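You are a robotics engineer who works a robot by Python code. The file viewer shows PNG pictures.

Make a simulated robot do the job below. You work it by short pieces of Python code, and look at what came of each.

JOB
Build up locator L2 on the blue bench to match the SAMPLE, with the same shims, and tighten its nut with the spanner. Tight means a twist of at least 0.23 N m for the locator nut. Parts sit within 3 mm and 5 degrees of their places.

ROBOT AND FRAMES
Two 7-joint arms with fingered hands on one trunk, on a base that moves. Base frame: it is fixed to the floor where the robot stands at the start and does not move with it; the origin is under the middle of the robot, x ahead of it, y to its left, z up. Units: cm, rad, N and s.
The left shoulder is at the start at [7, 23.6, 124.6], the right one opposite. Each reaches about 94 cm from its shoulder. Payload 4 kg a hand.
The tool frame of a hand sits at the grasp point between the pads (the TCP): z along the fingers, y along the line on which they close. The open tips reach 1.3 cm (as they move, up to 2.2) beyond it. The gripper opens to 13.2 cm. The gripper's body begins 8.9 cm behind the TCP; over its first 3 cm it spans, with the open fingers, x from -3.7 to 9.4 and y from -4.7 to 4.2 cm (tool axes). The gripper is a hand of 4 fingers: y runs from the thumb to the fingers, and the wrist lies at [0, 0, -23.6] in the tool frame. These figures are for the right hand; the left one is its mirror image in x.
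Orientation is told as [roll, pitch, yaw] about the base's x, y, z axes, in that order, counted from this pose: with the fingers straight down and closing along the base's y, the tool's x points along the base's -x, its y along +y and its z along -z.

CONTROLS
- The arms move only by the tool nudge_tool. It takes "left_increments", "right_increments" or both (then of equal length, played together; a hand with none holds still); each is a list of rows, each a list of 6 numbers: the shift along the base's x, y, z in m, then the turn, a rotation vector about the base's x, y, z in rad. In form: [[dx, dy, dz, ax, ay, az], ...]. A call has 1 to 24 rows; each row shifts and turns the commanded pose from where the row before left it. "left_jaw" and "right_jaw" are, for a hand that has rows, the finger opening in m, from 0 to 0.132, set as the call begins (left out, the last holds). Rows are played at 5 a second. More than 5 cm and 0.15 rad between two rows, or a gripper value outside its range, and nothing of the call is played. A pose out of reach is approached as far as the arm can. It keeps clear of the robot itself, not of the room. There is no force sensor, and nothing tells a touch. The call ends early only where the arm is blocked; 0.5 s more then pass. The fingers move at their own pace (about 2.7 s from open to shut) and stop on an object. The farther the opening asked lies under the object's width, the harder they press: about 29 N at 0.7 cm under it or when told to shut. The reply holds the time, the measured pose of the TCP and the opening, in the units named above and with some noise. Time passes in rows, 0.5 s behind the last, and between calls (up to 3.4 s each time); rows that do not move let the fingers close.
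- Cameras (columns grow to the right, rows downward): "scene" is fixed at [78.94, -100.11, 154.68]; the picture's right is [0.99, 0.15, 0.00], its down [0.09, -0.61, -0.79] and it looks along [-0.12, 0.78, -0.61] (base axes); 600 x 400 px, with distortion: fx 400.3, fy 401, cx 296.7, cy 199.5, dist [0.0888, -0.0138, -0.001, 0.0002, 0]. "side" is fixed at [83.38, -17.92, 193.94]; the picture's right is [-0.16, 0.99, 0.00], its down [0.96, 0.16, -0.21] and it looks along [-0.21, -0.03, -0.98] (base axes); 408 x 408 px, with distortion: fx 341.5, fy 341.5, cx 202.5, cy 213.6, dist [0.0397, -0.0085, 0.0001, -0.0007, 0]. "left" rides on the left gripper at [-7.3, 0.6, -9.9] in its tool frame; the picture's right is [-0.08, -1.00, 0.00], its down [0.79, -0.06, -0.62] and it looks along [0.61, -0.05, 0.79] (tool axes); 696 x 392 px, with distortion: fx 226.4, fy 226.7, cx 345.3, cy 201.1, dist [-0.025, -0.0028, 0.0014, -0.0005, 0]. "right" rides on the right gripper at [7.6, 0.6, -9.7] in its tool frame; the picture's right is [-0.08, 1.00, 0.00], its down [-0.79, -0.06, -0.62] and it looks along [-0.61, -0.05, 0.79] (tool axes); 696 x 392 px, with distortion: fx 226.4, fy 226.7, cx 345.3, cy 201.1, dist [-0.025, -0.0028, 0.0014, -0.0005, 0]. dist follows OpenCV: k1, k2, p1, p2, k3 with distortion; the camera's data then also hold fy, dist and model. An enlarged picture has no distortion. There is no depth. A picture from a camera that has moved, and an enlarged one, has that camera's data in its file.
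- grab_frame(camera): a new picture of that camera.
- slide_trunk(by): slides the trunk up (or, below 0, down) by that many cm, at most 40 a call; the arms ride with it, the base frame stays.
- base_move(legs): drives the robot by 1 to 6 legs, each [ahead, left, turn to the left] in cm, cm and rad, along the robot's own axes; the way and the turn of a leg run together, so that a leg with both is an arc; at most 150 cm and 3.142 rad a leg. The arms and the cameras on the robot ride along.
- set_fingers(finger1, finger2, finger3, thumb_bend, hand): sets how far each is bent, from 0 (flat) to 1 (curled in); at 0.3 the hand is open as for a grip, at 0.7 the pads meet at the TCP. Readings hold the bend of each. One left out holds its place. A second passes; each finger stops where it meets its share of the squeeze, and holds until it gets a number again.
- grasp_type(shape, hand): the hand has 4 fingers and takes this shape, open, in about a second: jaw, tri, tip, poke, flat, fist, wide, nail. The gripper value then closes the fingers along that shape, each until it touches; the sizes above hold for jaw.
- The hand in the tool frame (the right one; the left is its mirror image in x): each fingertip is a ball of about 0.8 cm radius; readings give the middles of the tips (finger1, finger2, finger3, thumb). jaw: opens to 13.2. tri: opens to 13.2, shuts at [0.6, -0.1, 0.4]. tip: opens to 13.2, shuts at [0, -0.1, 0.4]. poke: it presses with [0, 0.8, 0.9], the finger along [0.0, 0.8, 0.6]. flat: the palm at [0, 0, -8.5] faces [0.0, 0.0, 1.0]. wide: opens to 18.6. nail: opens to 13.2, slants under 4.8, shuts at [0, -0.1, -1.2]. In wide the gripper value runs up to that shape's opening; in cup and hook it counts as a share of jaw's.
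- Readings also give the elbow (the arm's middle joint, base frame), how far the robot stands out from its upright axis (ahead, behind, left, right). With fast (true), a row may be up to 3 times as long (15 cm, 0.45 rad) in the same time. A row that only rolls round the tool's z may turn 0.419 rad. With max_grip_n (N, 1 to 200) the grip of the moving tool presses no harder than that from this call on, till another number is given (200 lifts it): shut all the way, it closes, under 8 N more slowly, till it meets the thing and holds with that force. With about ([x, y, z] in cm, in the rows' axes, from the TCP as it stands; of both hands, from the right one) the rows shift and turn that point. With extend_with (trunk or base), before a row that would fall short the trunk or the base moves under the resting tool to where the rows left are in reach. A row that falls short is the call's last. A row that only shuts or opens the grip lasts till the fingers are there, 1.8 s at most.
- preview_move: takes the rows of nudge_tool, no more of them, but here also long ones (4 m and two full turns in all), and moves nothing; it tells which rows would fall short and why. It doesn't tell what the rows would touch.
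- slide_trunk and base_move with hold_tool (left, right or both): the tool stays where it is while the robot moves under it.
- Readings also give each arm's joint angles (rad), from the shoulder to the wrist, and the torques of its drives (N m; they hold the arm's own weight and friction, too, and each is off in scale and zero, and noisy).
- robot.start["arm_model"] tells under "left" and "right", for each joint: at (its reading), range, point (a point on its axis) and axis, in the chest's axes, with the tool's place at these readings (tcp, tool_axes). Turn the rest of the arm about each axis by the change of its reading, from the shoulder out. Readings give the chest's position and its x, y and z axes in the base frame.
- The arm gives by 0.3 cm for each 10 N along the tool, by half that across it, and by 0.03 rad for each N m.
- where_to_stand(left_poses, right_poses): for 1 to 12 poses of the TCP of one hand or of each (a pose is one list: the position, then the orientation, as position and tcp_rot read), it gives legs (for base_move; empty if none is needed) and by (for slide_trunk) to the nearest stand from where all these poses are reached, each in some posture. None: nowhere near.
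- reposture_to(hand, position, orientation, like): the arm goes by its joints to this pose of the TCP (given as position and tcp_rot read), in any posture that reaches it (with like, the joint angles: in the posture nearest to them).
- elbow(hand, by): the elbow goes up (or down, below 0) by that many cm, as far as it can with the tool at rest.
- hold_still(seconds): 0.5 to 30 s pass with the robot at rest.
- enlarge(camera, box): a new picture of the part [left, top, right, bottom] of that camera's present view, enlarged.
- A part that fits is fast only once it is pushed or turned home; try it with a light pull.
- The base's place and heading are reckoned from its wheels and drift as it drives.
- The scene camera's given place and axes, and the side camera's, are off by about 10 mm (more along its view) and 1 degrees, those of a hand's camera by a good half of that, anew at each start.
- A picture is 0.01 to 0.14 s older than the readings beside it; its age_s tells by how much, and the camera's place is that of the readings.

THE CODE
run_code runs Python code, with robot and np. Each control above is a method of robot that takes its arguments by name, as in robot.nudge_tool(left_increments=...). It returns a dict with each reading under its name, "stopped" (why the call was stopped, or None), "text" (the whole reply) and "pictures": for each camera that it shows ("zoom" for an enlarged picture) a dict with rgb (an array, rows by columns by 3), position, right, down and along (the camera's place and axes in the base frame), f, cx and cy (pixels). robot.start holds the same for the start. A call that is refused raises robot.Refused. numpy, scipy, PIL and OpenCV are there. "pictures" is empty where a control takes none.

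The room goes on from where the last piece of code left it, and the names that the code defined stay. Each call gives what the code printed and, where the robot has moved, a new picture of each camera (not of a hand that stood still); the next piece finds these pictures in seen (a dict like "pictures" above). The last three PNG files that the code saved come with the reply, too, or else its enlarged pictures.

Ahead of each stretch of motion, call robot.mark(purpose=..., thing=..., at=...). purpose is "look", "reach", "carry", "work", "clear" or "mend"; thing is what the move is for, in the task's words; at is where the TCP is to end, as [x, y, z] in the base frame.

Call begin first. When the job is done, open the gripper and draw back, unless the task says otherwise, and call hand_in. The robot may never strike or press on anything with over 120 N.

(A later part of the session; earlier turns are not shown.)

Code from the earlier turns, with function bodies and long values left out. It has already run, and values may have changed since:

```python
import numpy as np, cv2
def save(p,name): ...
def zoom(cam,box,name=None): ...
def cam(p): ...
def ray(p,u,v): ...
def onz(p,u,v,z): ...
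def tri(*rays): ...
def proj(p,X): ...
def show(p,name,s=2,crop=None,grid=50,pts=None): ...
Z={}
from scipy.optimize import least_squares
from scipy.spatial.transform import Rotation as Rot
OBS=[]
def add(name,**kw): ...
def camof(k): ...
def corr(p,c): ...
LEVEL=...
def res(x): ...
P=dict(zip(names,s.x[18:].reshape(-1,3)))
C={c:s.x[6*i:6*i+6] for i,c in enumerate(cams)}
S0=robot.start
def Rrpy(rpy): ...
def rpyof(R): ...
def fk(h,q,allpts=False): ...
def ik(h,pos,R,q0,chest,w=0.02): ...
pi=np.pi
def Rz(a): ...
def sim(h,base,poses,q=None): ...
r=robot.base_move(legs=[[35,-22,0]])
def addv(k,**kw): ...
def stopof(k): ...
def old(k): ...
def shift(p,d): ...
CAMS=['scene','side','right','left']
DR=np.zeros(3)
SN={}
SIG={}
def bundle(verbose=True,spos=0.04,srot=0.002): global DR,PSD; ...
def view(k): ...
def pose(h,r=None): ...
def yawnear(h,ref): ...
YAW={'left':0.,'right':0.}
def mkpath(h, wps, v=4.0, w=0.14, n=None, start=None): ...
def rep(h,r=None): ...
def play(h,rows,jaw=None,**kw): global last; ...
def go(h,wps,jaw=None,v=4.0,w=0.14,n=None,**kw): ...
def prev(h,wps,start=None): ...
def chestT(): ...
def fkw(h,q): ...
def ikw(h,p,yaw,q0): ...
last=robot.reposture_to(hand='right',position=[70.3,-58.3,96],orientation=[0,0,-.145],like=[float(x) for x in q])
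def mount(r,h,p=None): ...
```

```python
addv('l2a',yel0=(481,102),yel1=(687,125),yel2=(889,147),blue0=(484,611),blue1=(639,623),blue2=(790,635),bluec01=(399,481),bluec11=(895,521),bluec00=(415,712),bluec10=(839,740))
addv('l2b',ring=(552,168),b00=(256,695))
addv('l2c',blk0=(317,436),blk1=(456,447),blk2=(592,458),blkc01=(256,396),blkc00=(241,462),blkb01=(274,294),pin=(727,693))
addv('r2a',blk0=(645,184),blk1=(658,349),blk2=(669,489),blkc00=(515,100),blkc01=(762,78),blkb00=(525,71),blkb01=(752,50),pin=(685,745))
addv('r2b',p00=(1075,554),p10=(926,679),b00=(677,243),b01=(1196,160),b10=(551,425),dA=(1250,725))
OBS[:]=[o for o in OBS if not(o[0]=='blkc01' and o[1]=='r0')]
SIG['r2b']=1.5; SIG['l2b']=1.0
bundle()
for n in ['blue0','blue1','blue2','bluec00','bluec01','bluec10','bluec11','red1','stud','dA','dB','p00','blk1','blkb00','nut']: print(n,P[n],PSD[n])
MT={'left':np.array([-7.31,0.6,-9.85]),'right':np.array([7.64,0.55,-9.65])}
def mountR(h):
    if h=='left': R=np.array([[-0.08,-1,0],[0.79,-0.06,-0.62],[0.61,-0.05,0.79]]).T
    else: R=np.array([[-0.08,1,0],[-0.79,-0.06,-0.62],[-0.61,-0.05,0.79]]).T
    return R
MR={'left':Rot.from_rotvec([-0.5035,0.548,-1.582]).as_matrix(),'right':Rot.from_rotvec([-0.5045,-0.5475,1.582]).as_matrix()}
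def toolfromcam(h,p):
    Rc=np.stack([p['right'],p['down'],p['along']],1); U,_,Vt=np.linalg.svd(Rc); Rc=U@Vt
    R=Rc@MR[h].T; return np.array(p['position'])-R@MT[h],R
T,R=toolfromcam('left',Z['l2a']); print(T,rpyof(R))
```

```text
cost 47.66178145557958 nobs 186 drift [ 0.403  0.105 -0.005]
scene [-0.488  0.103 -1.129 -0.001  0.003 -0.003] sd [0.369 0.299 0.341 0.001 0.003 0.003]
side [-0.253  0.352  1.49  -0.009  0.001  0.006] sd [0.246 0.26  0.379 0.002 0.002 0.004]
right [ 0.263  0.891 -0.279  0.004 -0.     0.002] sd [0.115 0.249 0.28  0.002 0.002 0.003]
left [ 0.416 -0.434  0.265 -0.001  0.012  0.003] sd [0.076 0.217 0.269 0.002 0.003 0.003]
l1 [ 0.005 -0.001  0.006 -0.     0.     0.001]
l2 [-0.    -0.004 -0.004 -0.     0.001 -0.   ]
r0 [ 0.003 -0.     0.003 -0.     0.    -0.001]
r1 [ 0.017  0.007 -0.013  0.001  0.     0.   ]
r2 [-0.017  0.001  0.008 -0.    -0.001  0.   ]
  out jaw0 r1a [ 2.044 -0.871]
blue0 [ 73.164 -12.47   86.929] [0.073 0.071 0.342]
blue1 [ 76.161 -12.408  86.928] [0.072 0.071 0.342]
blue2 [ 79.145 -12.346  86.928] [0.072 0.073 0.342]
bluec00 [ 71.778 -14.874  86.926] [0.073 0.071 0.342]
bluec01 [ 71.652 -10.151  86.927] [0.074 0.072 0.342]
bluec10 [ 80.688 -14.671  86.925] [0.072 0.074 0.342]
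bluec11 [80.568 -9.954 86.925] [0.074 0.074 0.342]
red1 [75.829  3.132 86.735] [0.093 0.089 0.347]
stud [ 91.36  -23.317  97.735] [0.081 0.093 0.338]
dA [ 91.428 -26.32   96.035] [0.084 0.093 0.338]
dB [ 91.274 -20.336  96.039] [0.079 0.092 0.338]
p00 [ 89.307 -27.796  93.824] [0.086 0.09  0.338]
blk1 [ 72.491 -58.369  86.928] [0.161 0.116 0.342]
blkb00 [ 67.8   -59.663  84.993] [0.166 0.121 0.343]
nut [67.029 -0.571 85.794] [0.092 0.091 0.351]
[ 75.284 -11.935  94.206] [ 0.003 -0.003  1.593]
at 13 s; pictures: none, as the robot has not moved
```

```python
def sphere_outline(q,c,r,n=36):
    d=c-q['position']; D=np.linalg.norm(d); d/=D
    a=np.cross(d,[0.3,0.5,0.8]); a/=np.linalg.norm(a); b=np.cross(d,a)
    rr=r*np.sqrt(1-r*r/D/D); cc=c-d*r*r/D
    th=np.linspace(0,2*pi,n,endpoint=False)
    return proj(q,cc+rr*(np.outer(np.cos(th),a)+np.outer(np.sin(th),b)))
def tipsw(h,k):
    T,R=toolfromcam(h,Z[k]); return np.array(last[h+'_fingertips'])@R.T+T
Z['l2f']=zoom('left',[130,120,290,260]); Z['l2t']=zoom('left',[400,175,520,245])
for k,f in(('l2f','a.png'),('l2t','b.png')):
    pts=np.vstack([sphere_outline(view(k),c,0.8) for c in tipsw('left',k)])
    show(Z[k],f,2,pts=pts)
q=shift(corr(Z['sc_h2'],C['scene']),DR)
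show(Z['sc_h2'],'c.png',4,crop=(120,150,420,300),pts=np.vstack([sphere_outline(q,c,0.8,12) for c in tipsw('left','l2f')]))
```

```text
at 13 s; pictures: a.png, b.png, c.png
```

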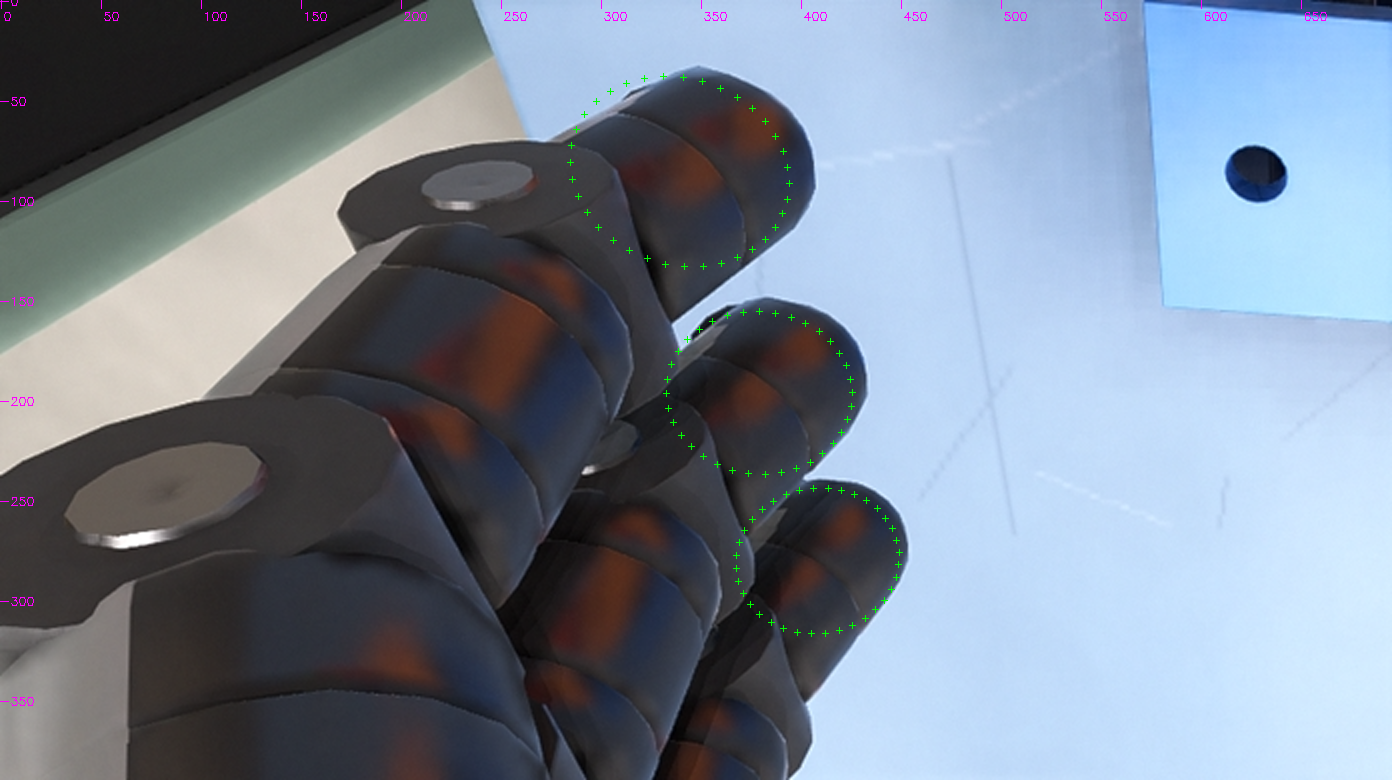

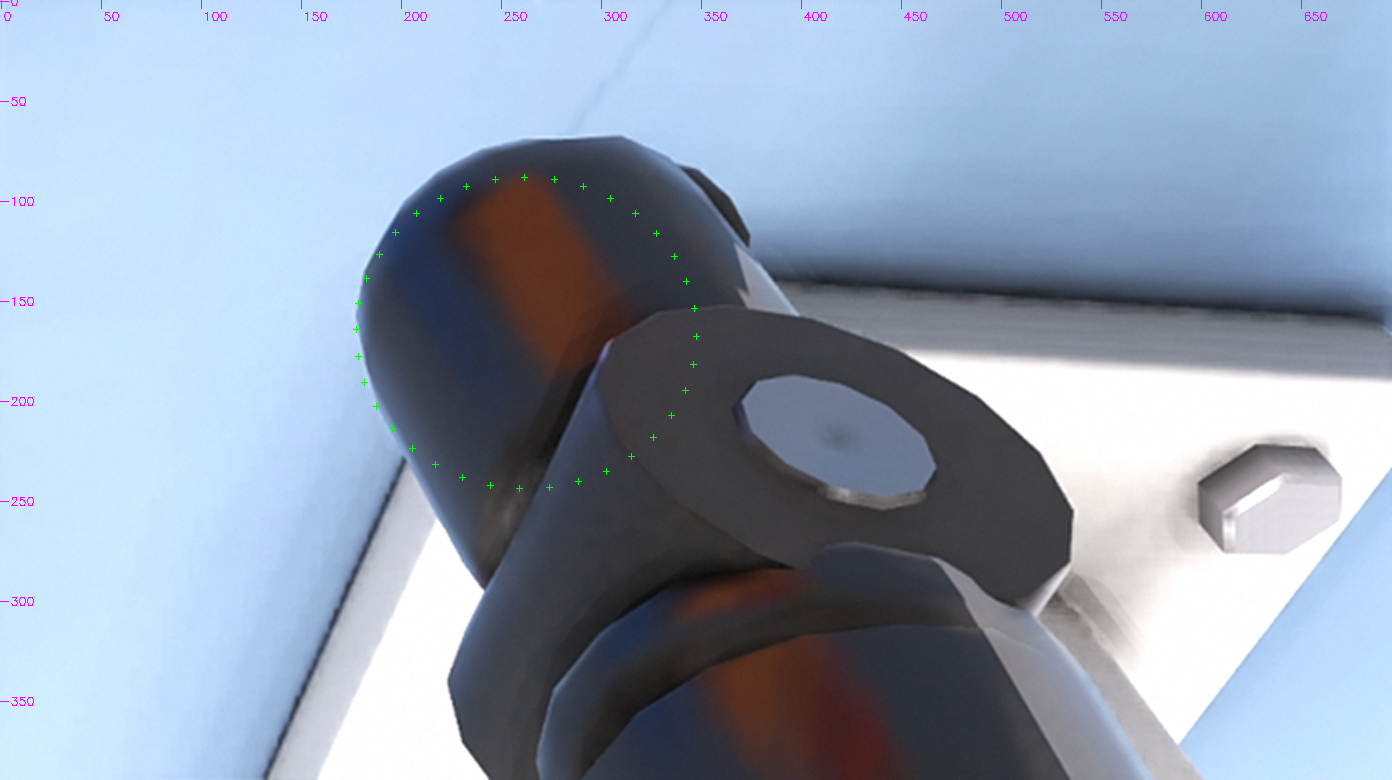

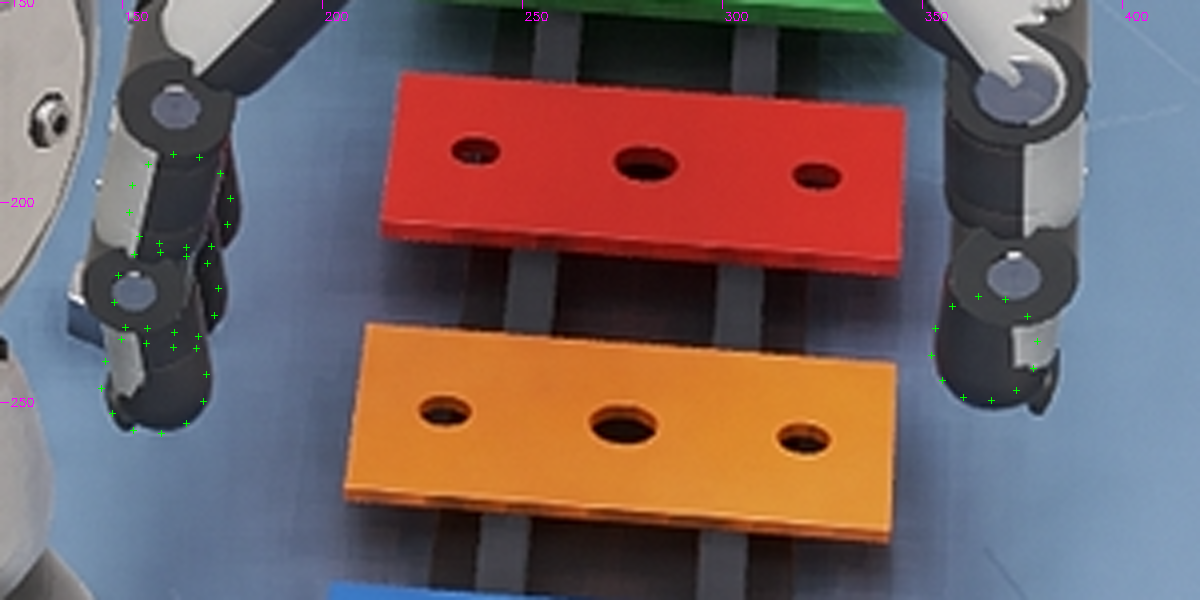

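```python
SPH=[]
def addsph(k,c,rad,pts,s=2,off=(0,0),sig=0.1):
    for X,Y in pts: SPH.append((k,np.array(c),rad,(X+.5)/s-.5+off[0],(Y+.5)/s-.5+off[1],sig))
tw=tipsw('left','l2f')
addsph('l2f',tw[0],.8,[(770,100),(812,160),(805,220),(765,256)])
addsph('l2f',tw[1],.8,[(765,298),(835,324),(866,375),(848,432)])
addsph('l2f',tw[2],.8,[(820,479),(880,498),(907,548),(890,602)])
addsph('l2t',tw[3],.95,[(530,139),(420,188),(358,315),(400,455)],sig=.13)
addsph('sc_h2',tw[2],.8,[(212,385),(200,416),(163,431)],s=4,off=(120,150))
addsph('sc_h2',tw[3],.95,[(937,355),(955,394),(995,408)],s=4,off=(120,150),sig=.13)
from scipy.sparse import lil_matrix
def bundle(verbose=True,spos=0.02,srot=0.001):
    global DR,PSD
    names=sorted({o[0] for o in OBS}); views=sorted({o[1] for o in OBS}); stops=sorted({stopof(k) for k in views}-{None})
    for n in names:
        if n not in P: P[n]=tri(*[ray(view(k),u,v) for m,k,u,v in OBS if m==n])[0]
    idx={n:i for i,n in enumerate(names)}
    vo={k:([idx[o[0]] for o in OBS if o[1]==k],np.array([o[2:] for o in OBS if o[1]==k])) for k in views}
    allv=sorted(set(views)|{s[0] for s in SPH})
    n0=27; n1=n0+6*len(stops); cache={}
    def unpack(x): return {c:x[6*i:6*i+6] for i,c in enumerate(CAMS)},x[24:27],{s:x[n0+6*i:n0+6*i+6] for i,s in enumerate(stops)},x[n1:].reshape(-1,3)
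    def res(x):
        Cc,d,sn,X=unpack(x); r=[]; Q={}
        for k in allv:
            c=Cc[camof(k)]+sn.get(stopof(k),0)
            key=(k,c.tobytes(),d.tobytes() if old(k) else 0)
            if key not in cache:
                q=corr(Z[k],c); cache[key]=shift(q,d) if old(k) else q
            Q[k]=cache[key]
        for k in views:
            r.append(((proj(Q[k],X[vo[k][0]])-vo[k][1])/SIG.get(k,0.7)).ravel())
        for c in CAMS:
            s=0.55 if c in('right','left') else 1
            r+=[Cc[c][:3]/(np.array([.6,.6,1.])*s),Cc[c][3:]/(0.011*s)]
        r.append(d/[.7,.7,.01])
        for s in stops: r+=[sn[s][:3]/spos,sn[s][3:]/srot]
        for L in LEVEL:
            zz=X[[idx[n] for n in L if n in idx],2]
            if len(zz): r.append((zz-zz.mean())/0.01)
        e=[]
        for k,c,rad,u,v,sg in SPH:
            o,dd=ray(Q[k],u,v); w=c-o; e.append((np.sqrt(w@w-(w@dd)**2)-rad)/sg)
        r.append(np.array(e))
        return np.concatenate(r)
    x0=np.concatenate([C[c] for c in CAMS]+[DR]+[SN.get(s,np.zeros(6)) for s in stops]+[P[n] for n in names])
    s=least_squares(res,x0,loss='soft_l1',f_scale=2.0,x_scale='jac',max_nfev=15)
    Cc,DR,sn,X=unpack(s.x); C.update(Cc); SN.update(sn); P.update(dict(zip(names,X)))
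    cov=np.linalg.inv(s.jac.T@s.jac); sd=np.sqrt(np.diag(cov))
    PSD=dict(zip(names,sd[n1:].reshape(-1,3)))
    if verbose:
        print('cost',s.cost,'nobs',len(OBS),'drift',DR)
        for i,c in enumerate(CAMS): print(c,C[c],'sd',sd[6*i:6*i+6])
        for k in stops: print(k,SN[k])
        print('sph',s.fun[-len(SPH):])
        for n,k,u,v in OBS:
            e=proj(view(k),P[n])[0]-[u,v]
            if np.abs(e).max()>2.5*SIG.get(k,.7): print('  out',n,k,e)
bundle()
for n in ['blue0','blue1','blue2','bluec00','bluec01','bluec10','bluec11','red1','stud','dA','dB','p00','blk1','blkb00','nut']: print(n,P[n],PSD[n])
```

```text
cost 55.74079743423226 nobs 186 drift [ 0.365  0.085 -0.004]
scene [-0.495  0.014 -1.236 -0.002  0.003 -0.003] sd [0.336 0.14  0.216 0.001 0.003 0.002]
side [-0.163  0.356  1.378 -0.009  0.     0.006] sd [0.206 0.231 0.161 0.002 0.002 0.003]
right [ 0.216  0.977 -0.386  0.005 -0.     0.001] sd [0.081 0.12  0.103 0.002 0.002 0.002]
left [ 0.327 -0.411  0.216 -0.003  0.014  0.002] sd [0.049 0.045 0.061 0.001 0.002 0.002]
l1 [ 0.014  0.002  0.008 -0.     0.     0.001]
l2 [-0.013 -0.003 -0.008  0.    -0.    -0.001]
r0 [ 0.001  0.     0.    -0.     0.    -0.   ]
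r1 [ 0.01   0.001 -0.008  0.     0.001  0.   ]
r2 [-0.01   0.     0.007 -0.    -0.001 -0.   ]
sph [ 0.624  1.054  1.072  0.741  0.927  0.634  0.489 -0.081  0.545  0.135 -0.064  0.188  0.101 -0.391 -0.8   -0.117  0.027 -0.12  -0.869 -1.306 -1.024 -0.683]
  out jaw0 r1a [ 2.069 -0.891]
blue0 [ 73.086 -12.487  86.99 ] [0.034 0.038 0.06 ]
blue1 [ 76.083 -12.423  86.989] [0.035 0.038 0.06 ]
blue2 [ 79.068 -12.357  86.989] [0.036 0.041 0.06 ]
bluec00 [ 71.701 -14.894  86.987] [0.034 0.039 0.06 ]
bluec01 [ 71.57  -10.17   86.988] [0.035 0.037 0.06 ]
bluec10 [ 80.615 -14.681  86.986] [0.037 0.044 0.06 ]
bluec11 [80.489 -9.963 86.985] [0.039 0.042 0.06 ]
red1 [75.733  3.117 86.788] [0.062 0.052 0.07 ]
stud [ 91.306 -23.31   97.799] [0.052 0.071 0.07 ]
dA [ 91.378 -26.316  96.101] [0.056 0.071 0.066]
dB [ 91.215 -20.33   96.104] [0.049 0.069 0.066]
p00 [ 89.256 -27.798  93.891] [0.058 0.067 0.065]
blk1 [ 72.468 -58.418  87.032] [0.133 0.081 0.071]
blkb00 [ 67.776 -59.719  85.094] [0.137 0.085 0.074]
nut [66.933 -0.596 85.849] [0.056 0.058 0.087]
at 13 s; pictures: none, as the robot has not moved
```

```python
def cur(h):
    p=robot.grab_frame(camera=h)['pictures'][h]; T,R=toolfromcam(h,p); rp=rpyof(R)
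    y=rp[2]+2*pi*round((YAW[h]-rp[2])/(2*pi))
    return np.array([*T,y,rp[0],rp[1]])
def go(h,wps,jaw=None,v=4.0,w=0.14,n=None,tail=0,**kw):
    rows,G=mkpath(h,wps,v,w,n,start=cur(h))
    play(h,rows+[[0.]*6]*tail,jaw,**kw); YAW[h]=G[-1][3]; rep(h); c=cur(h); print(' cam pose',c,'err',c-G[-1])
go('left',[[76.08,-12.42,90.5,1.5925],[76.08,-12.42,87.2,1.5925]],v=2.0)
Z['l3a']=zoom('left',[190,120,510,300]); Z['sc_h3']=zoom('scene',[295,165,375,218])
show(Z['l3a'],'a.png',2); show(Z['sc_h3'],'b.png',2)
```

```text
t 14.9 stop None left [76.18, -12.36, 87.16] [-0.006, -0.002, 1.593] w 10.8 
 q [1.857, 0.422, -2.124, 2.145, -1.07, -0.014, 0.11] tq [15.32, 0.7, 6.85, -0.42, 0.09, -0.17, -0.27] 
 tips [[-2.36, 6.25, 0.53], [0.02, 6.22, 0.6], [2.29, 6.18, 0.61], [0.0, -6.25, 0.45]] bend [0.37, 0.37, 0.37, 0.38] chest [35.89, -22.54, 124.57]
 cam pose [ 76.143 -12.278  87.085   1.592  -0.004   0.   ] err [ 0.063  0.142 -0.115 -0.001 -0.004  0.   ]
at 15 s; pictures: scene, left, side, a.png, b.png
```

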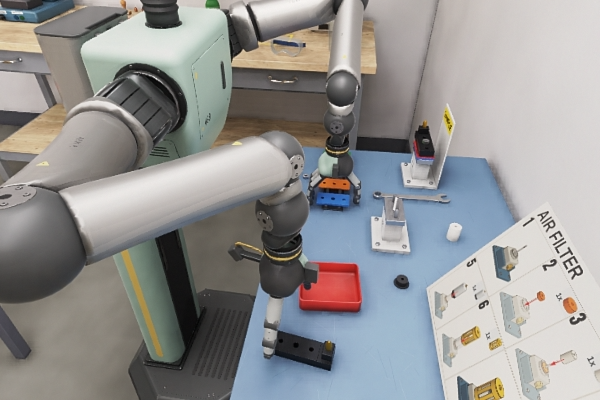

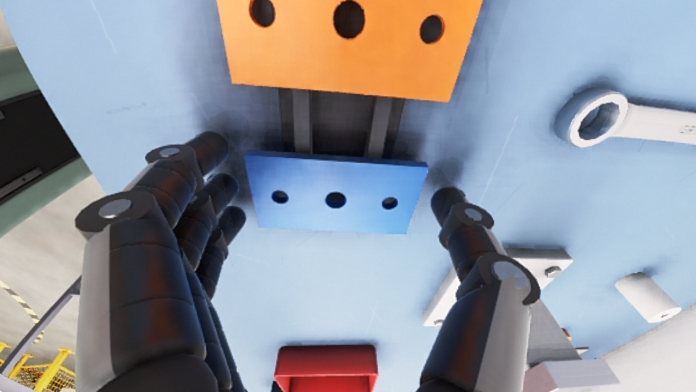

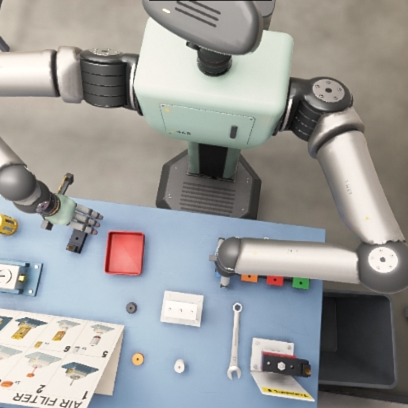

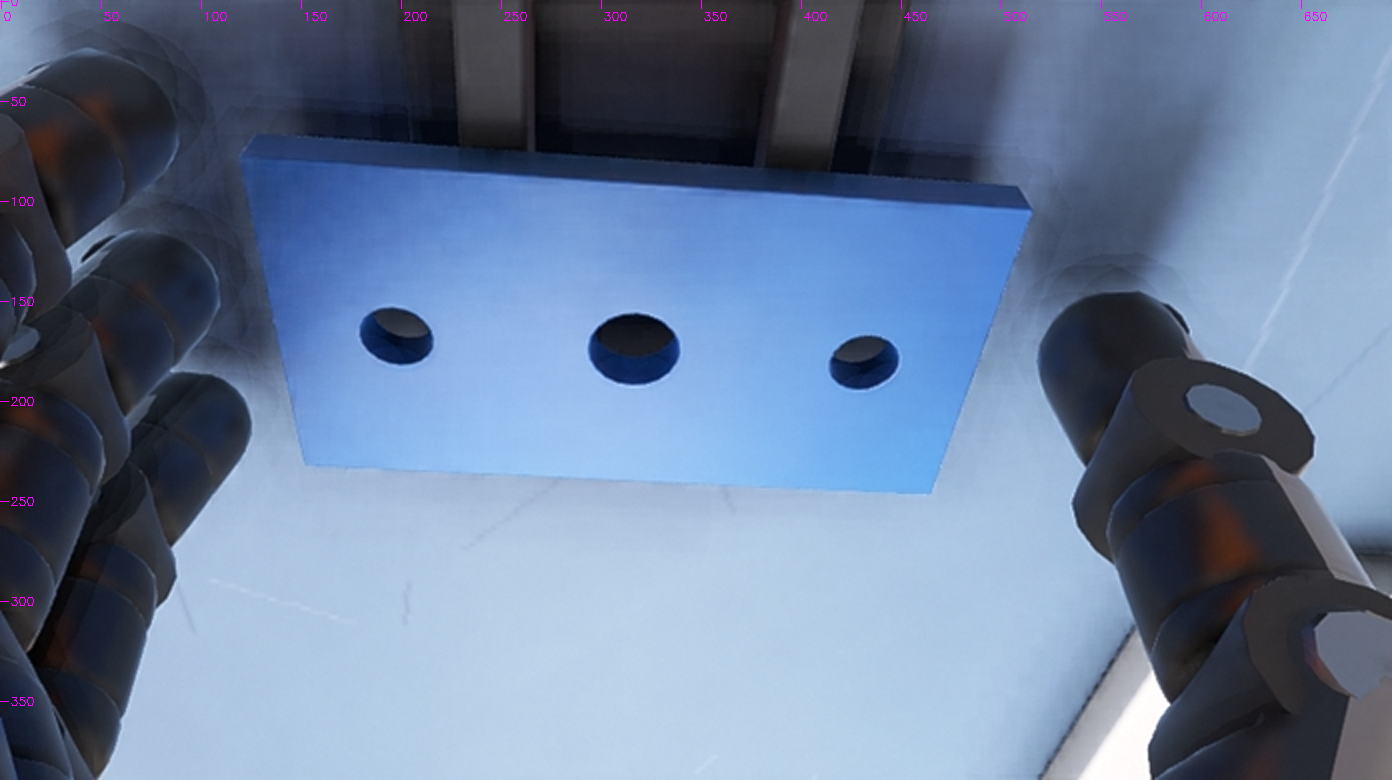

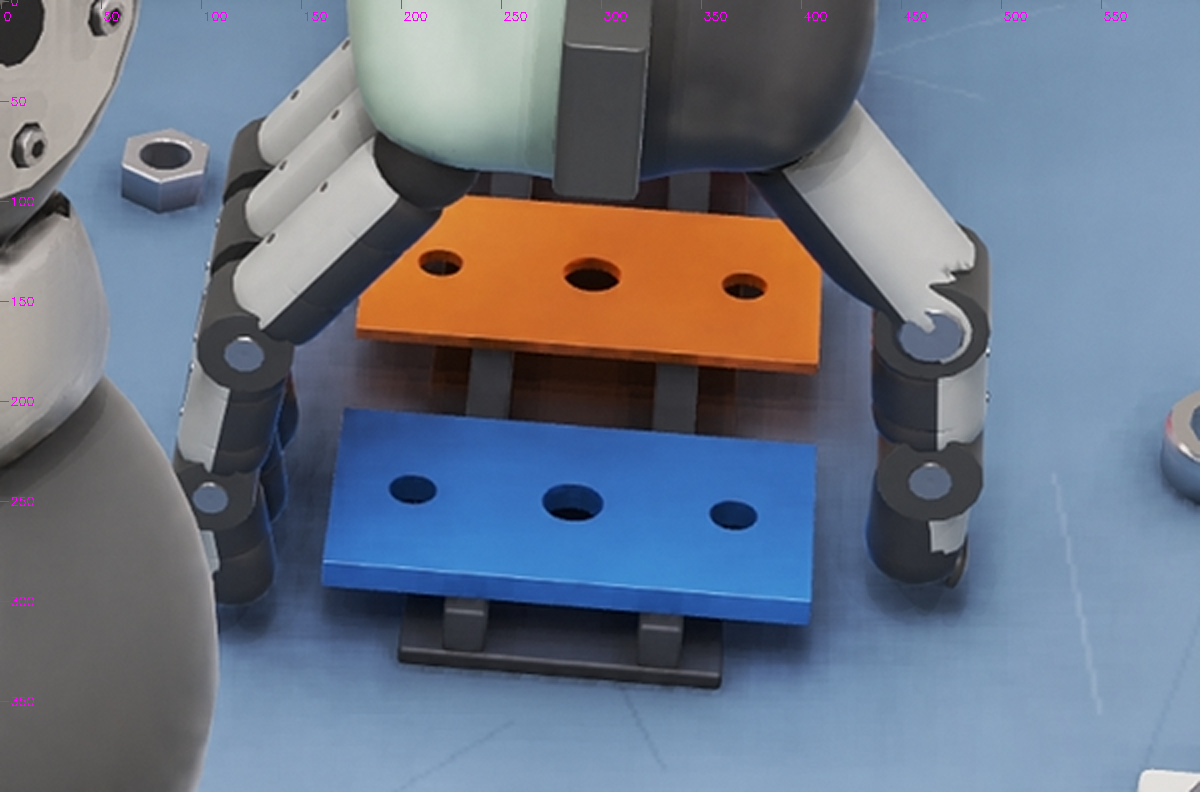

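```python
addv('l3a',blue0=(397,336),blue1=(634,349),blue2=(864,362),bluec01=(240,156),bluec11=(1032,210),bluec00=(305,464),bluec10=(932,493))
bundle()
def intool(h,k,X):
    T,R=toolfromcam(h,Z[k]); return (np.array(X)-T)@R
for n in ['blue0','blue1','blue2','bluec00','bluec01','bluec10','bluec11']: print(n,P[n],intool('left','l3a',P[n]))
```

```text
cost 65.66749494349123 nobs 193 drift [ 0.249  0.085 -0.003]
scene [-0.411  0.095 -1.53  -0.001  0.003 -0.003] sd [0.333 0.138 0.193 0.001 0.003 0.002]
side [-0.274  0.353  1.097 -0.01   0.001  0.006] sd [0.205 0.231 0.139 0.002 0.002 0.003]
right [ 0.122  0.983 -0.375  0.004  0.     0.001] sd [0.073 0.119 0.102 0.002 0.002 0.002]
left [ 0.325 -0.353  0.142 -0.002  0.014  0.001] sd [0.046 0.048 0.055 0.001 0.002 0.002]
l1 [ 0.016 -0.001  0.008 -0.     0.     0.001]
l2 [ 0.003 -0.051 -0.007  0.001  0.    -0.   ]
l3 [-0.019  0.049 -0.001 -0.001 -0.    -0.   ]
r0 [ 0.001  0.002 -0.002 -0.     0.    -0.   ]
r1 [ 0.011  0.004 -0.008  0.     0.001  0.   ]
r2 [-0.012 -0.004  0.01   0.    -0.001 -0.   ]
sph [ 0.664  0.912  0.833  0.504  1.084  0.642  0.379 -0.241  0.631  0.119 -0.15   0.112  0.233 -0.502 -1.142 -0.41   0.068 -0.051 -0.793 -1.546 -1.193 -0.673]
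  out jaw0 r1a [ 1.987 -0.911]
blue0 [ 73.106 -12.458  86.952] [0.117 3.041 0.12 ]
blue1 [ 76.104 -12.388  86.951] [0.11  0.043 0.134]
blue2 [ 79.098 -12.321  86.952] [ 0.104 -2.952  0.146]
bluec00 [ 71.697 -14.866  86.949] [2.496 4.5   0.117]
bluec01 [ 71.578 -10.122  86.948] [-2.25   4.52   0.117]
bluec10 [ 80.654 -14.651  86.949] [ 2.466 -4.459  0.156]
bluec11 [80.525 -9.918 86.948] [-2.269 -4.429  0.155]
at 15 s; pictures: none, as the robot has not moved
```

```python
play('left',[[0,-0.001,0.0005,0,0,0]]+[[0.]*6]*4,jaw=8.0,max_grip_n=14); rep('left'); print(cur('left'))
Z['l4a']=zoom('left',[190,120,510,300]); show(Z['l4a'],'a.png',2)
```

```text
t 16.3 stop None left [76.08, -12.5, 87.2] [-0.005, 0.001, 1.593] w 8.47 
 q [1.857, 0.421, -2.122, 2.145, -1.07, -0.014, 0.112] tq [15.5, 1.32, 6.75, -0.69, 0.11, -0.25, -0.17] 
 tips [[-2.3, 4.94, 0.49], [0.0, 4.95, 0.52], [2.3, 4.91, 0.47], [0.07, -5.41, 0.37]] bend [0.45, 0.45, 0.45, 0.44] chest [35.87, -22.55, 124.57]
[ 76.031 -12.452  87.086   1.591  -0.006   0.002]
at 16 s; pictures: scene, left, side, a.png
```

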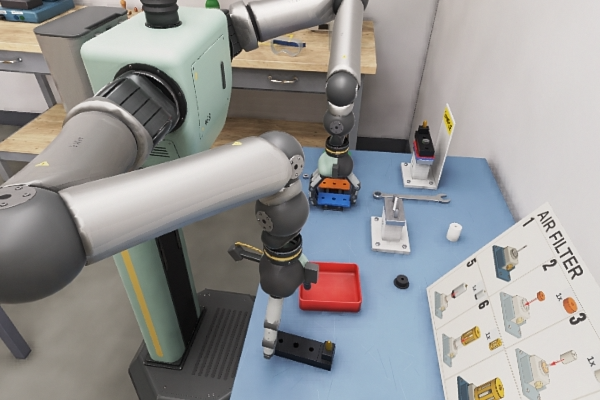

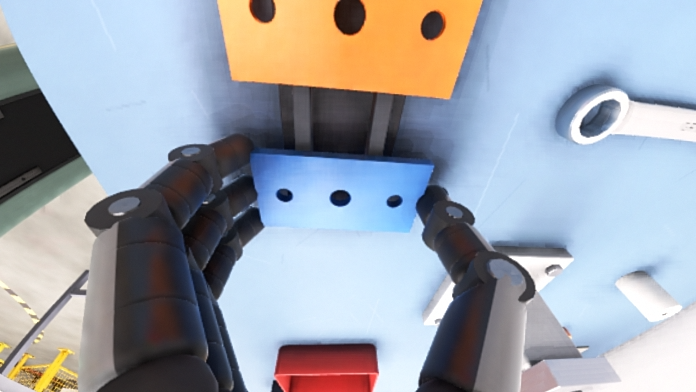

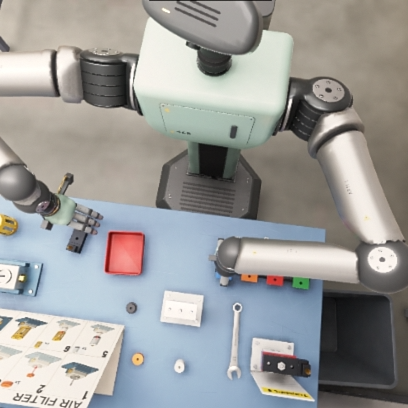

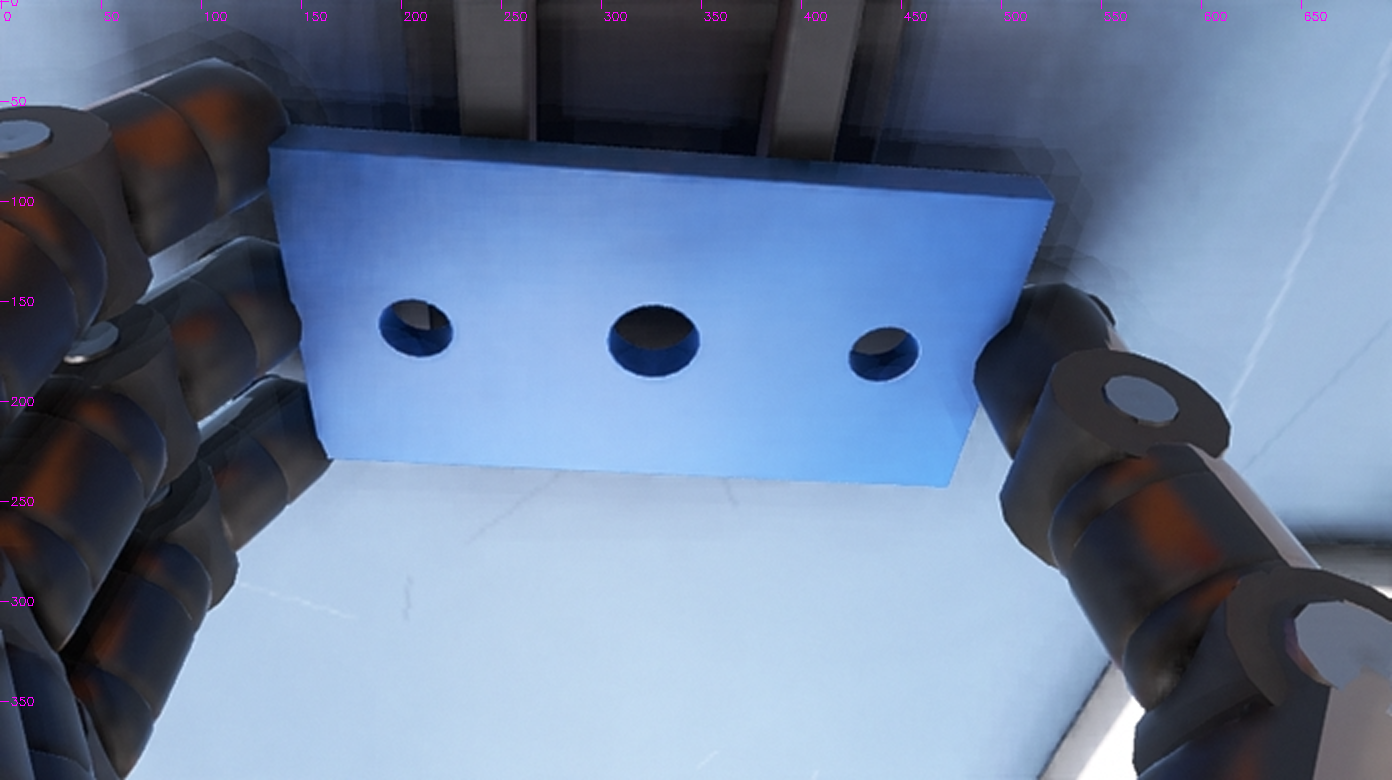

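```python
def cur(h):
    p=robot.grab_frame(camera=h)['pictures'][h]; T,R=toolfromcam(h,p); rp=rpyof(R)
    T2,R2=pose(h); rp2=np.array(last[h+'_tcp_rot'])
    un=lambda y:y+2*pi*round((YAW[h]-y)/(2*pi))
    return np.array([*((T+T2)/2),(un(rp[2])+un(rp2[2]))/2,(rp[0]+rp2[0])/2,(rp[1]+rp2[1])/2])
CUR={}
def snap(k,box):
    h='left' if k[0]=='l' else 'right'
    p=zoom(h,box); c=cur(h); R=Rrpy([c[4],c[5],c[3]]); Rc=R@MR[h]
    p['position']=c[:3]+R@MT[h]; p['right'],p['down'],p['along']=Rc.T
    Z[k]=p; CUR[k]=c; return p
robot.mark(purpose='carry',thing='blue shim',at=[91.3,-23.3,94.6])
go('left',[[76.08,-12.42,91,1.5925],[81,-16,101.5,2.25],[91.3,-23.3,104.6,3.168]],v=3.5)
snap('l5a',[200,60,490,250]); show(Z['l5a'],'a.png',2)
```

```text
t 19.9 stop None left [91.35, -23.28, 104.52] [0.0, 0.0, -3.115] w 8.23 
 q [2.11, 0.061, -2.035, 1.435, -1.22, 0.586, 1.388] tq [20.42, 5.18, 6.76, -5.32, 0.17, -0.24, -0.24] 
 tips [[-2.3, 4.94, 0.49], [0.0, 4.95, 0.52], [2.3, 4.91, 0.47], [0.07, -5.41, 0.37]] bend [0.45, 0.45, 0.45, 0.44] chest [35.9, -22.62, 124.46]
 cam pose [ 91.312 -23.372 104.545   3.168   0.001   0.   ] err [ 0.012 -0.072 -0.055 -0.     0.001  0.   ]
at 20 s; pictures: scene, left, side, a.png
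```

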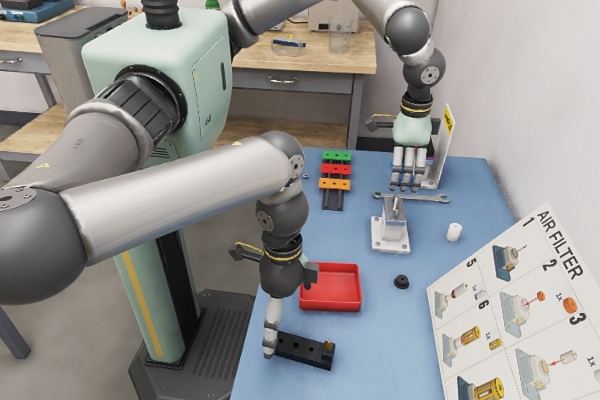

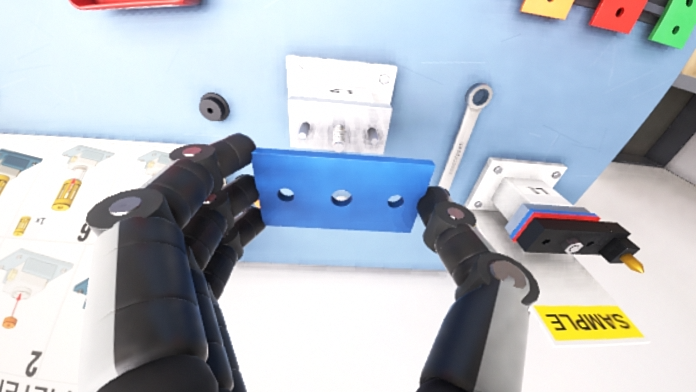

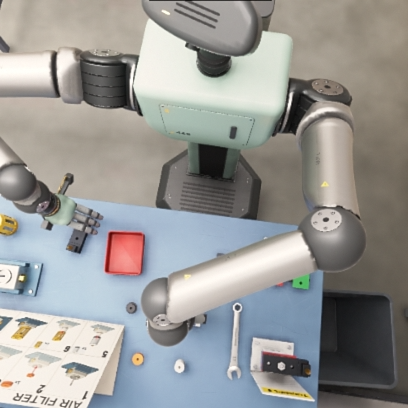

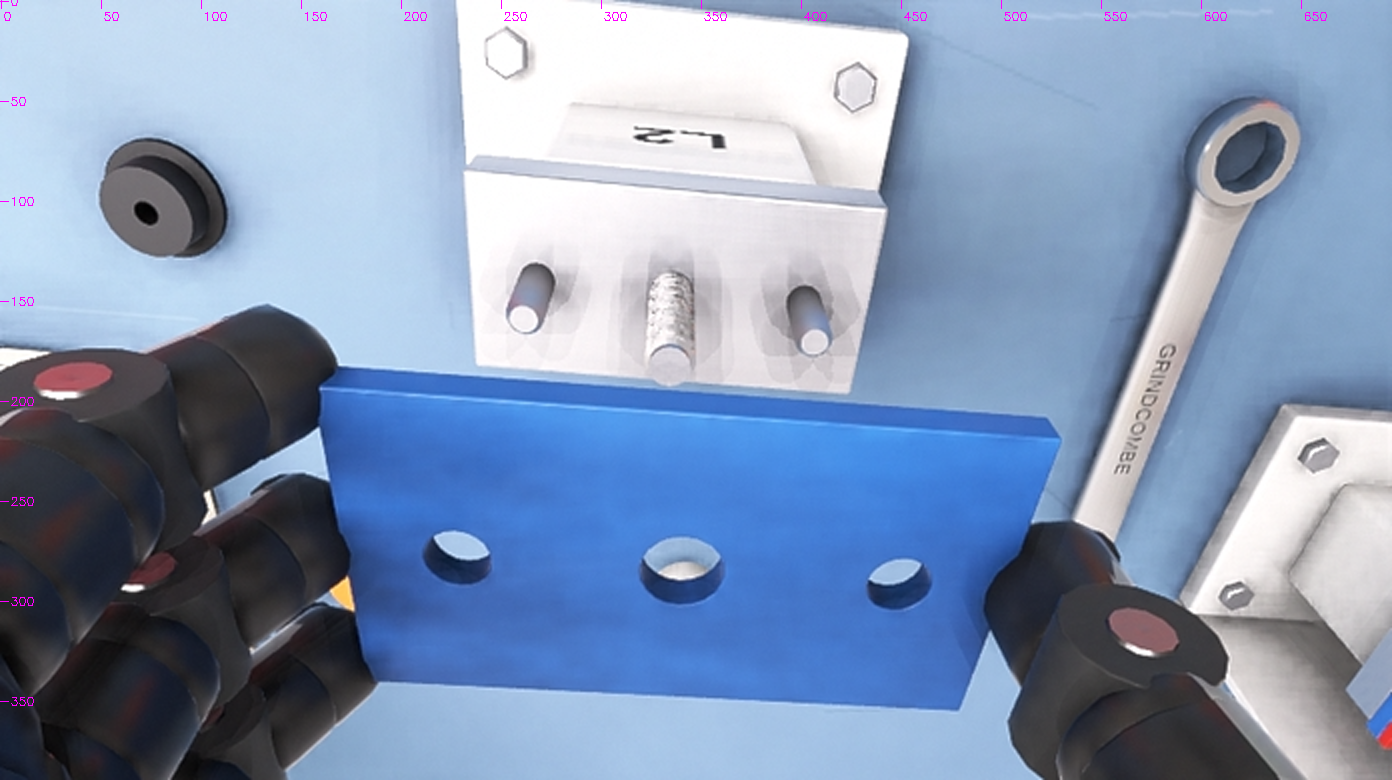

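```python
snap('l5b',[265,50,425,160]); snap('l5c',[245,135,445,248]); snap('l5d',[460,140,670,290])
show(Z['l5b'],'a.png',2); show(Z['l5c'],'b.png',2); show(Z['l5d'],'c.png',2)
```

```text
at 20 s; pictures: a.png, b.png, c.png
```

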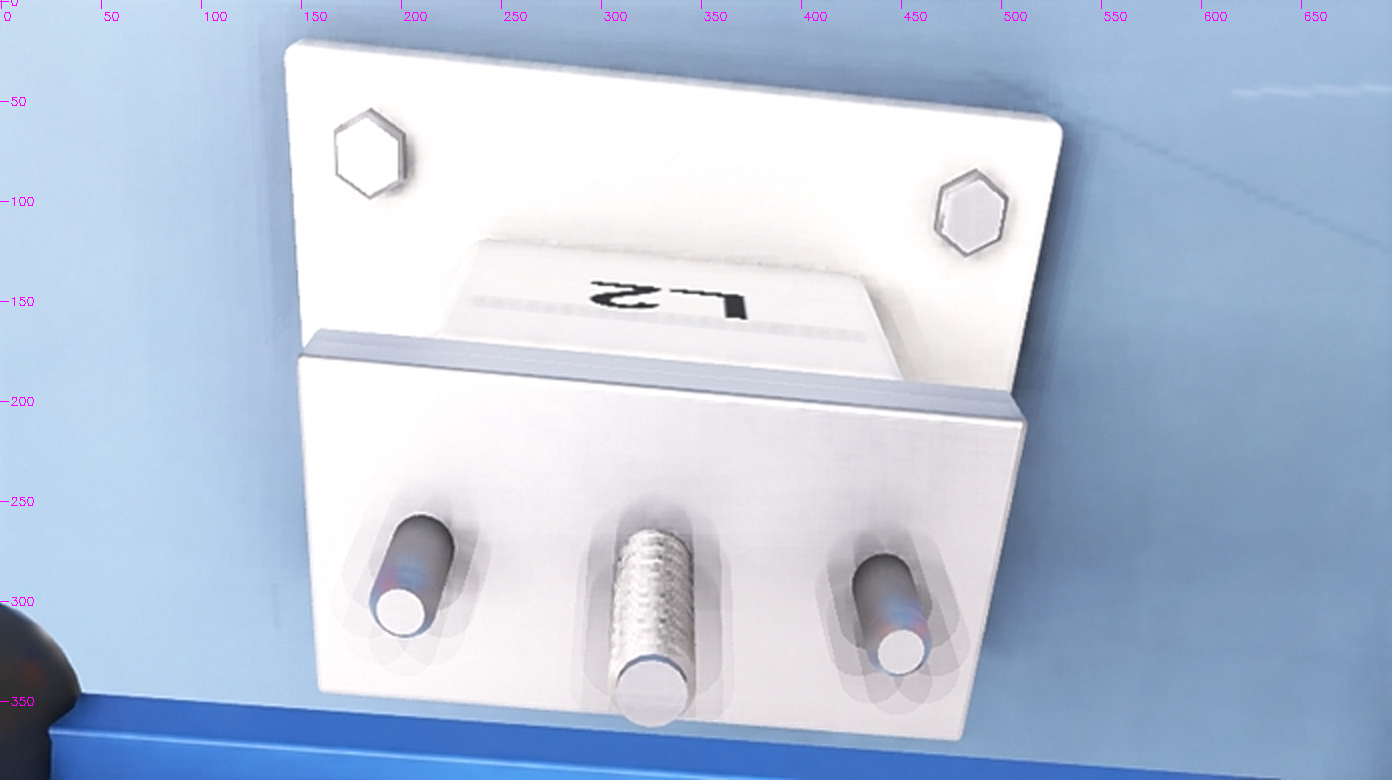

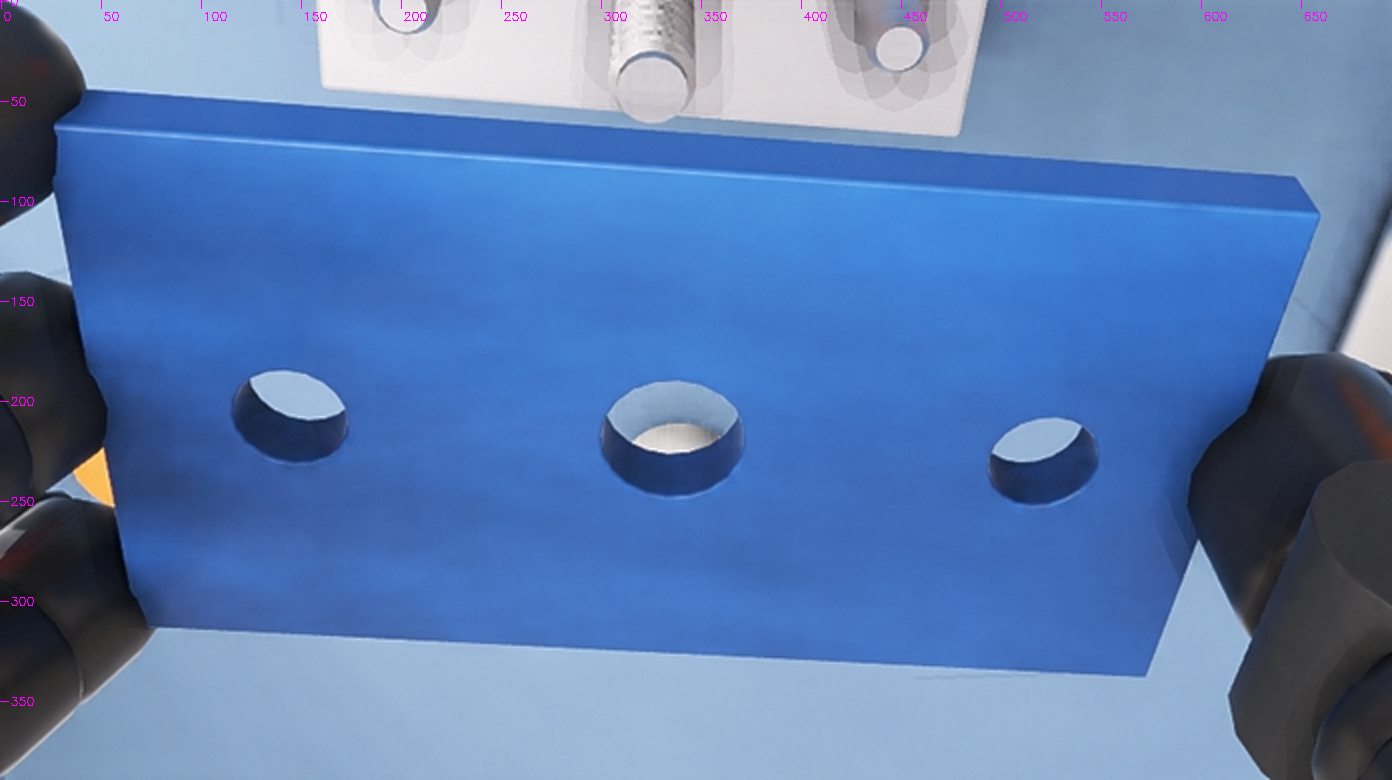

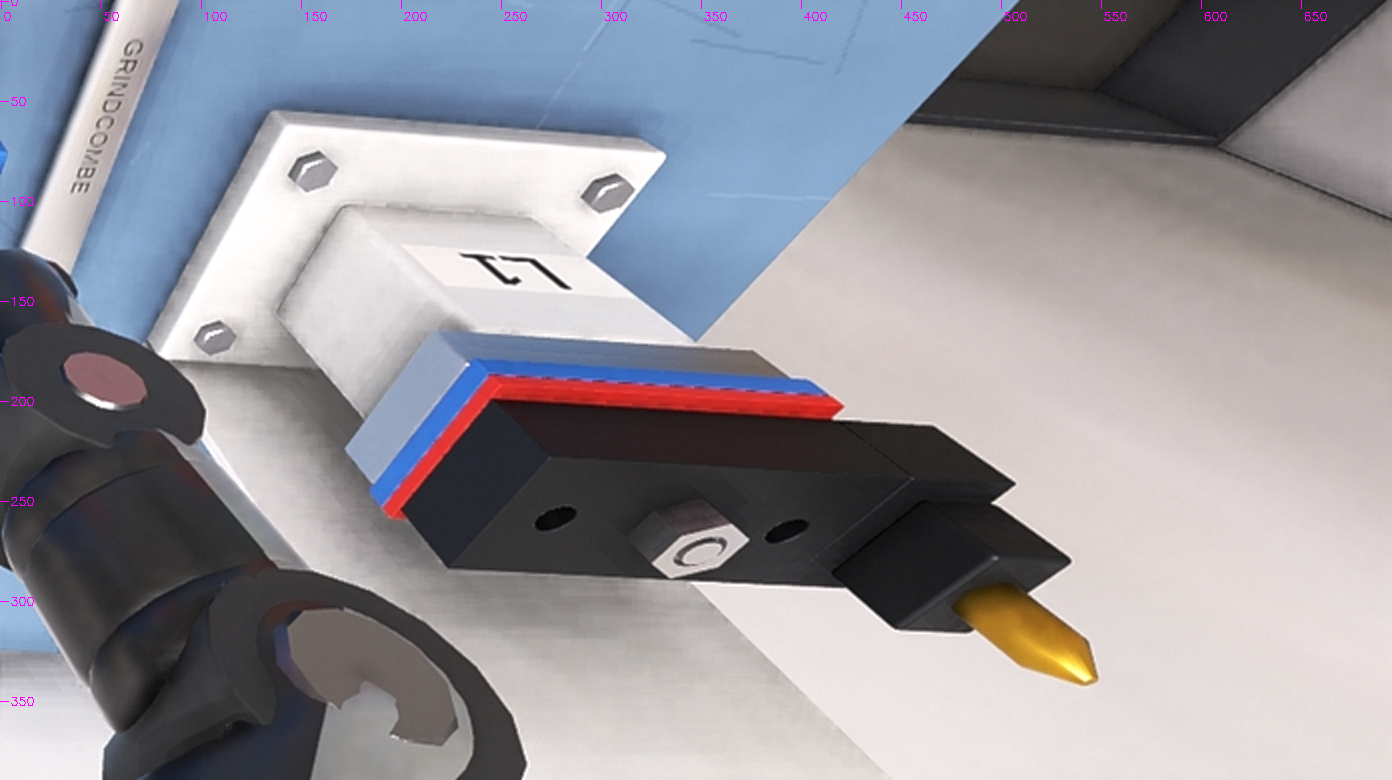

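```python
addv('l5b',b00=(368,157),b01=(973,216),p00=(301,358),p01=(1025,424),p10=(320,690),p11=(961,739),dA=(400,612),dB=(901,652),stud=(652,691))
addv('l5d',Sb00=(316,176),Sb01=(613,196),Sb10=(218,341),Sh0=(555,518),Sh2=(787,531),Snut=(701,552),Spin=(1092,681))
addv('l5a',ring=(1250,157))
SIG['l5d']=1.0; SIG['l5b']=0.9
LEVEL[1]=['p00','p10','p01']
P['p11']=P['p10']+P['p01']-P['p00']; LEVEL[1].append('p11')
bundle(spos=0.045,srot=0.0012)
for n in ['stud','dA','dB','p00','p01','p10','p11','Snut','Sh0','Sh2']: print(n,P[n],PSD[n])
def pnp(q,model,pts,x0,s=2,prior=None):
    M=np.array([model[n] for n in pts]); uv=(np.array(list(pts.values()),float)+.5)/s-.5
    def f(x):
        R=Rot.from_euler('xyz',x[3:]).as_matrix()
        r=((proj(q,M@R.T+x[:3])-uv)/0.7).ravel()
        return r if prior is None else np.concatenate([r,(x-x0)/prior])
    sol=least_squares(f,np.array(x0,float)); sd=np.sqrt(np.diag(np.linalg.inv(sol.jac.T@sol.jac)))
    print(' pnp',sol.x,'sd',sd,'maxres px',np.abs(sol.fun[:2*len(M)]).max()*.7); return sol.x
# shim model: x along its length, z up, origin top centre
ax=P['blue2']-P['blue0']; a=np.arctan2(ax[1],ax[0])
SHM={n[4:]:Rz(-a)@(P[n]-P['blue1']) for n in P if n.startswith('blue')}; print(a,SHM)
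xs=pnp(view('l5c'),SHM,{'0':(290,417),'1':(672,438),'2':(1044,461),'c01':(55,126),'c11':(1320,215),'c10':(1145,676)},[91.3,-23.3,104.4,0,0,1.6])
aL=np.arctan2(*(P['dB']-P['dA'])[[1,0]]); print('L2 angle',aL,np.arctan2(*(P['p01']-P['p00'])[[1,0]]),(P['dA']+P['dB'])/2,CUR['l5c'])
```

```text
cost 61.4057301644573 nobs 210 drift [ 0.258  0.061 -0.004]
scene [-0.403  0.052 -1.448 -0.002  0.003 -0.004] sd [0.283 0.139 0.224 0.001 0.002 0.002]
side [-0.239  0.269  1.194 -0.01   0.001  0.005] sd [0.187 0.212 0.171 0.002 0.002 0.003]
right [ 0.127  0.962 -0.365  0.004  0.001  0.   ] sd [0.089 0.105 0.099 0.002 0.002 0.002]
left [ 0.308 -0.349  0.198 -0.002  0.014  0.001] sd [0.04  0.048 0.057 0.001 0.002 0.002]
l1 [ 0.06   0.009  0.01  -0.     0.001  0.001]
l2 [-0.01  -0.059 -0.012  0.     0.    -0.001]
l3 [-0.042  0.077 -0.017 -0.    -0.    -0.   ]
l5 [ 0.003 -0.025  0.02   0.    -0.     0.   ]
r0 [ 0.004  0.004 -0.003 -0.     0.    -0.   ]
r1 [ 0.032  0.012 -0.024  0.     0.     0.   ]
r2 [-0.034 -0.006  0.024  0.    -0.001 -0.   ]
sph [ 0.491  0.829  0.851  0.594  0.966  0.523  0.298 -0.254  0.584  0.045 -0.227  0.059  0.218 -0.296 -0.781 -0.179 -0.27  -0.159 -0.566 -1.224 -0.899 -0.585]
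  out jaw0 r1a [ 2.007 -0.865]
stud [ 91.314 -23.33   97.798] [0.042 0.044 0.067]
dA [ 91.401 -26.338  96.103] [0.045 0.045 0.064]
dB [ 91.244 -20.336  96.107] [0.04  0.044 0.064]
p00 [ 89.278 -27.819  93.883] [0.045 0.045 0.063]
p01 [ 89.06  -18.95   93.879] [0.036 0.041 0.064]
p10 [ 93.572 -27.73   93.885] [0.049 0.05  0.063]
p11 [ 93.366 -18.805  93.882] [0.048 0.051 0.064]
Snut [100.615   4.826  97.804] [0.066 0.075 0.076]
Sh0 [100.691   1.825  96.965] [0.061 0.07  0.069]
Sh2 [100.539   7.812  96.966] [0.071 0.076 0.069]
0.023365694911087705 {'0': array([-2.995, -0.001,  0.001]), '1': array([0., 0., 0.]), '2': array([ 2.991, -0.001,  0.001]), 'c00': array([-4.457, -2.374, -0.002]), 'c01': array([-4.467,  2.365, -0.003]), 'c10': array([ 4.492, -2.362, -0.003]), 'c11': array([ 4.471,  2.365, -0.003])}
 pnp [ 91.304 -23.082 104.208  -0.009   0.006   1.593] sd [0.009 0.006 0.015 0.005 0.006 0.003] maxres px 1.8279363378719609
L2 angle 1.5969917857328597 1.5953318038402855 [ 91.322 -23.337  96.105] [ 91.312 -23.372 104.545   3.168   0.001   0.   ]
at 20 s; pictures: none, as the robot has not moved
```

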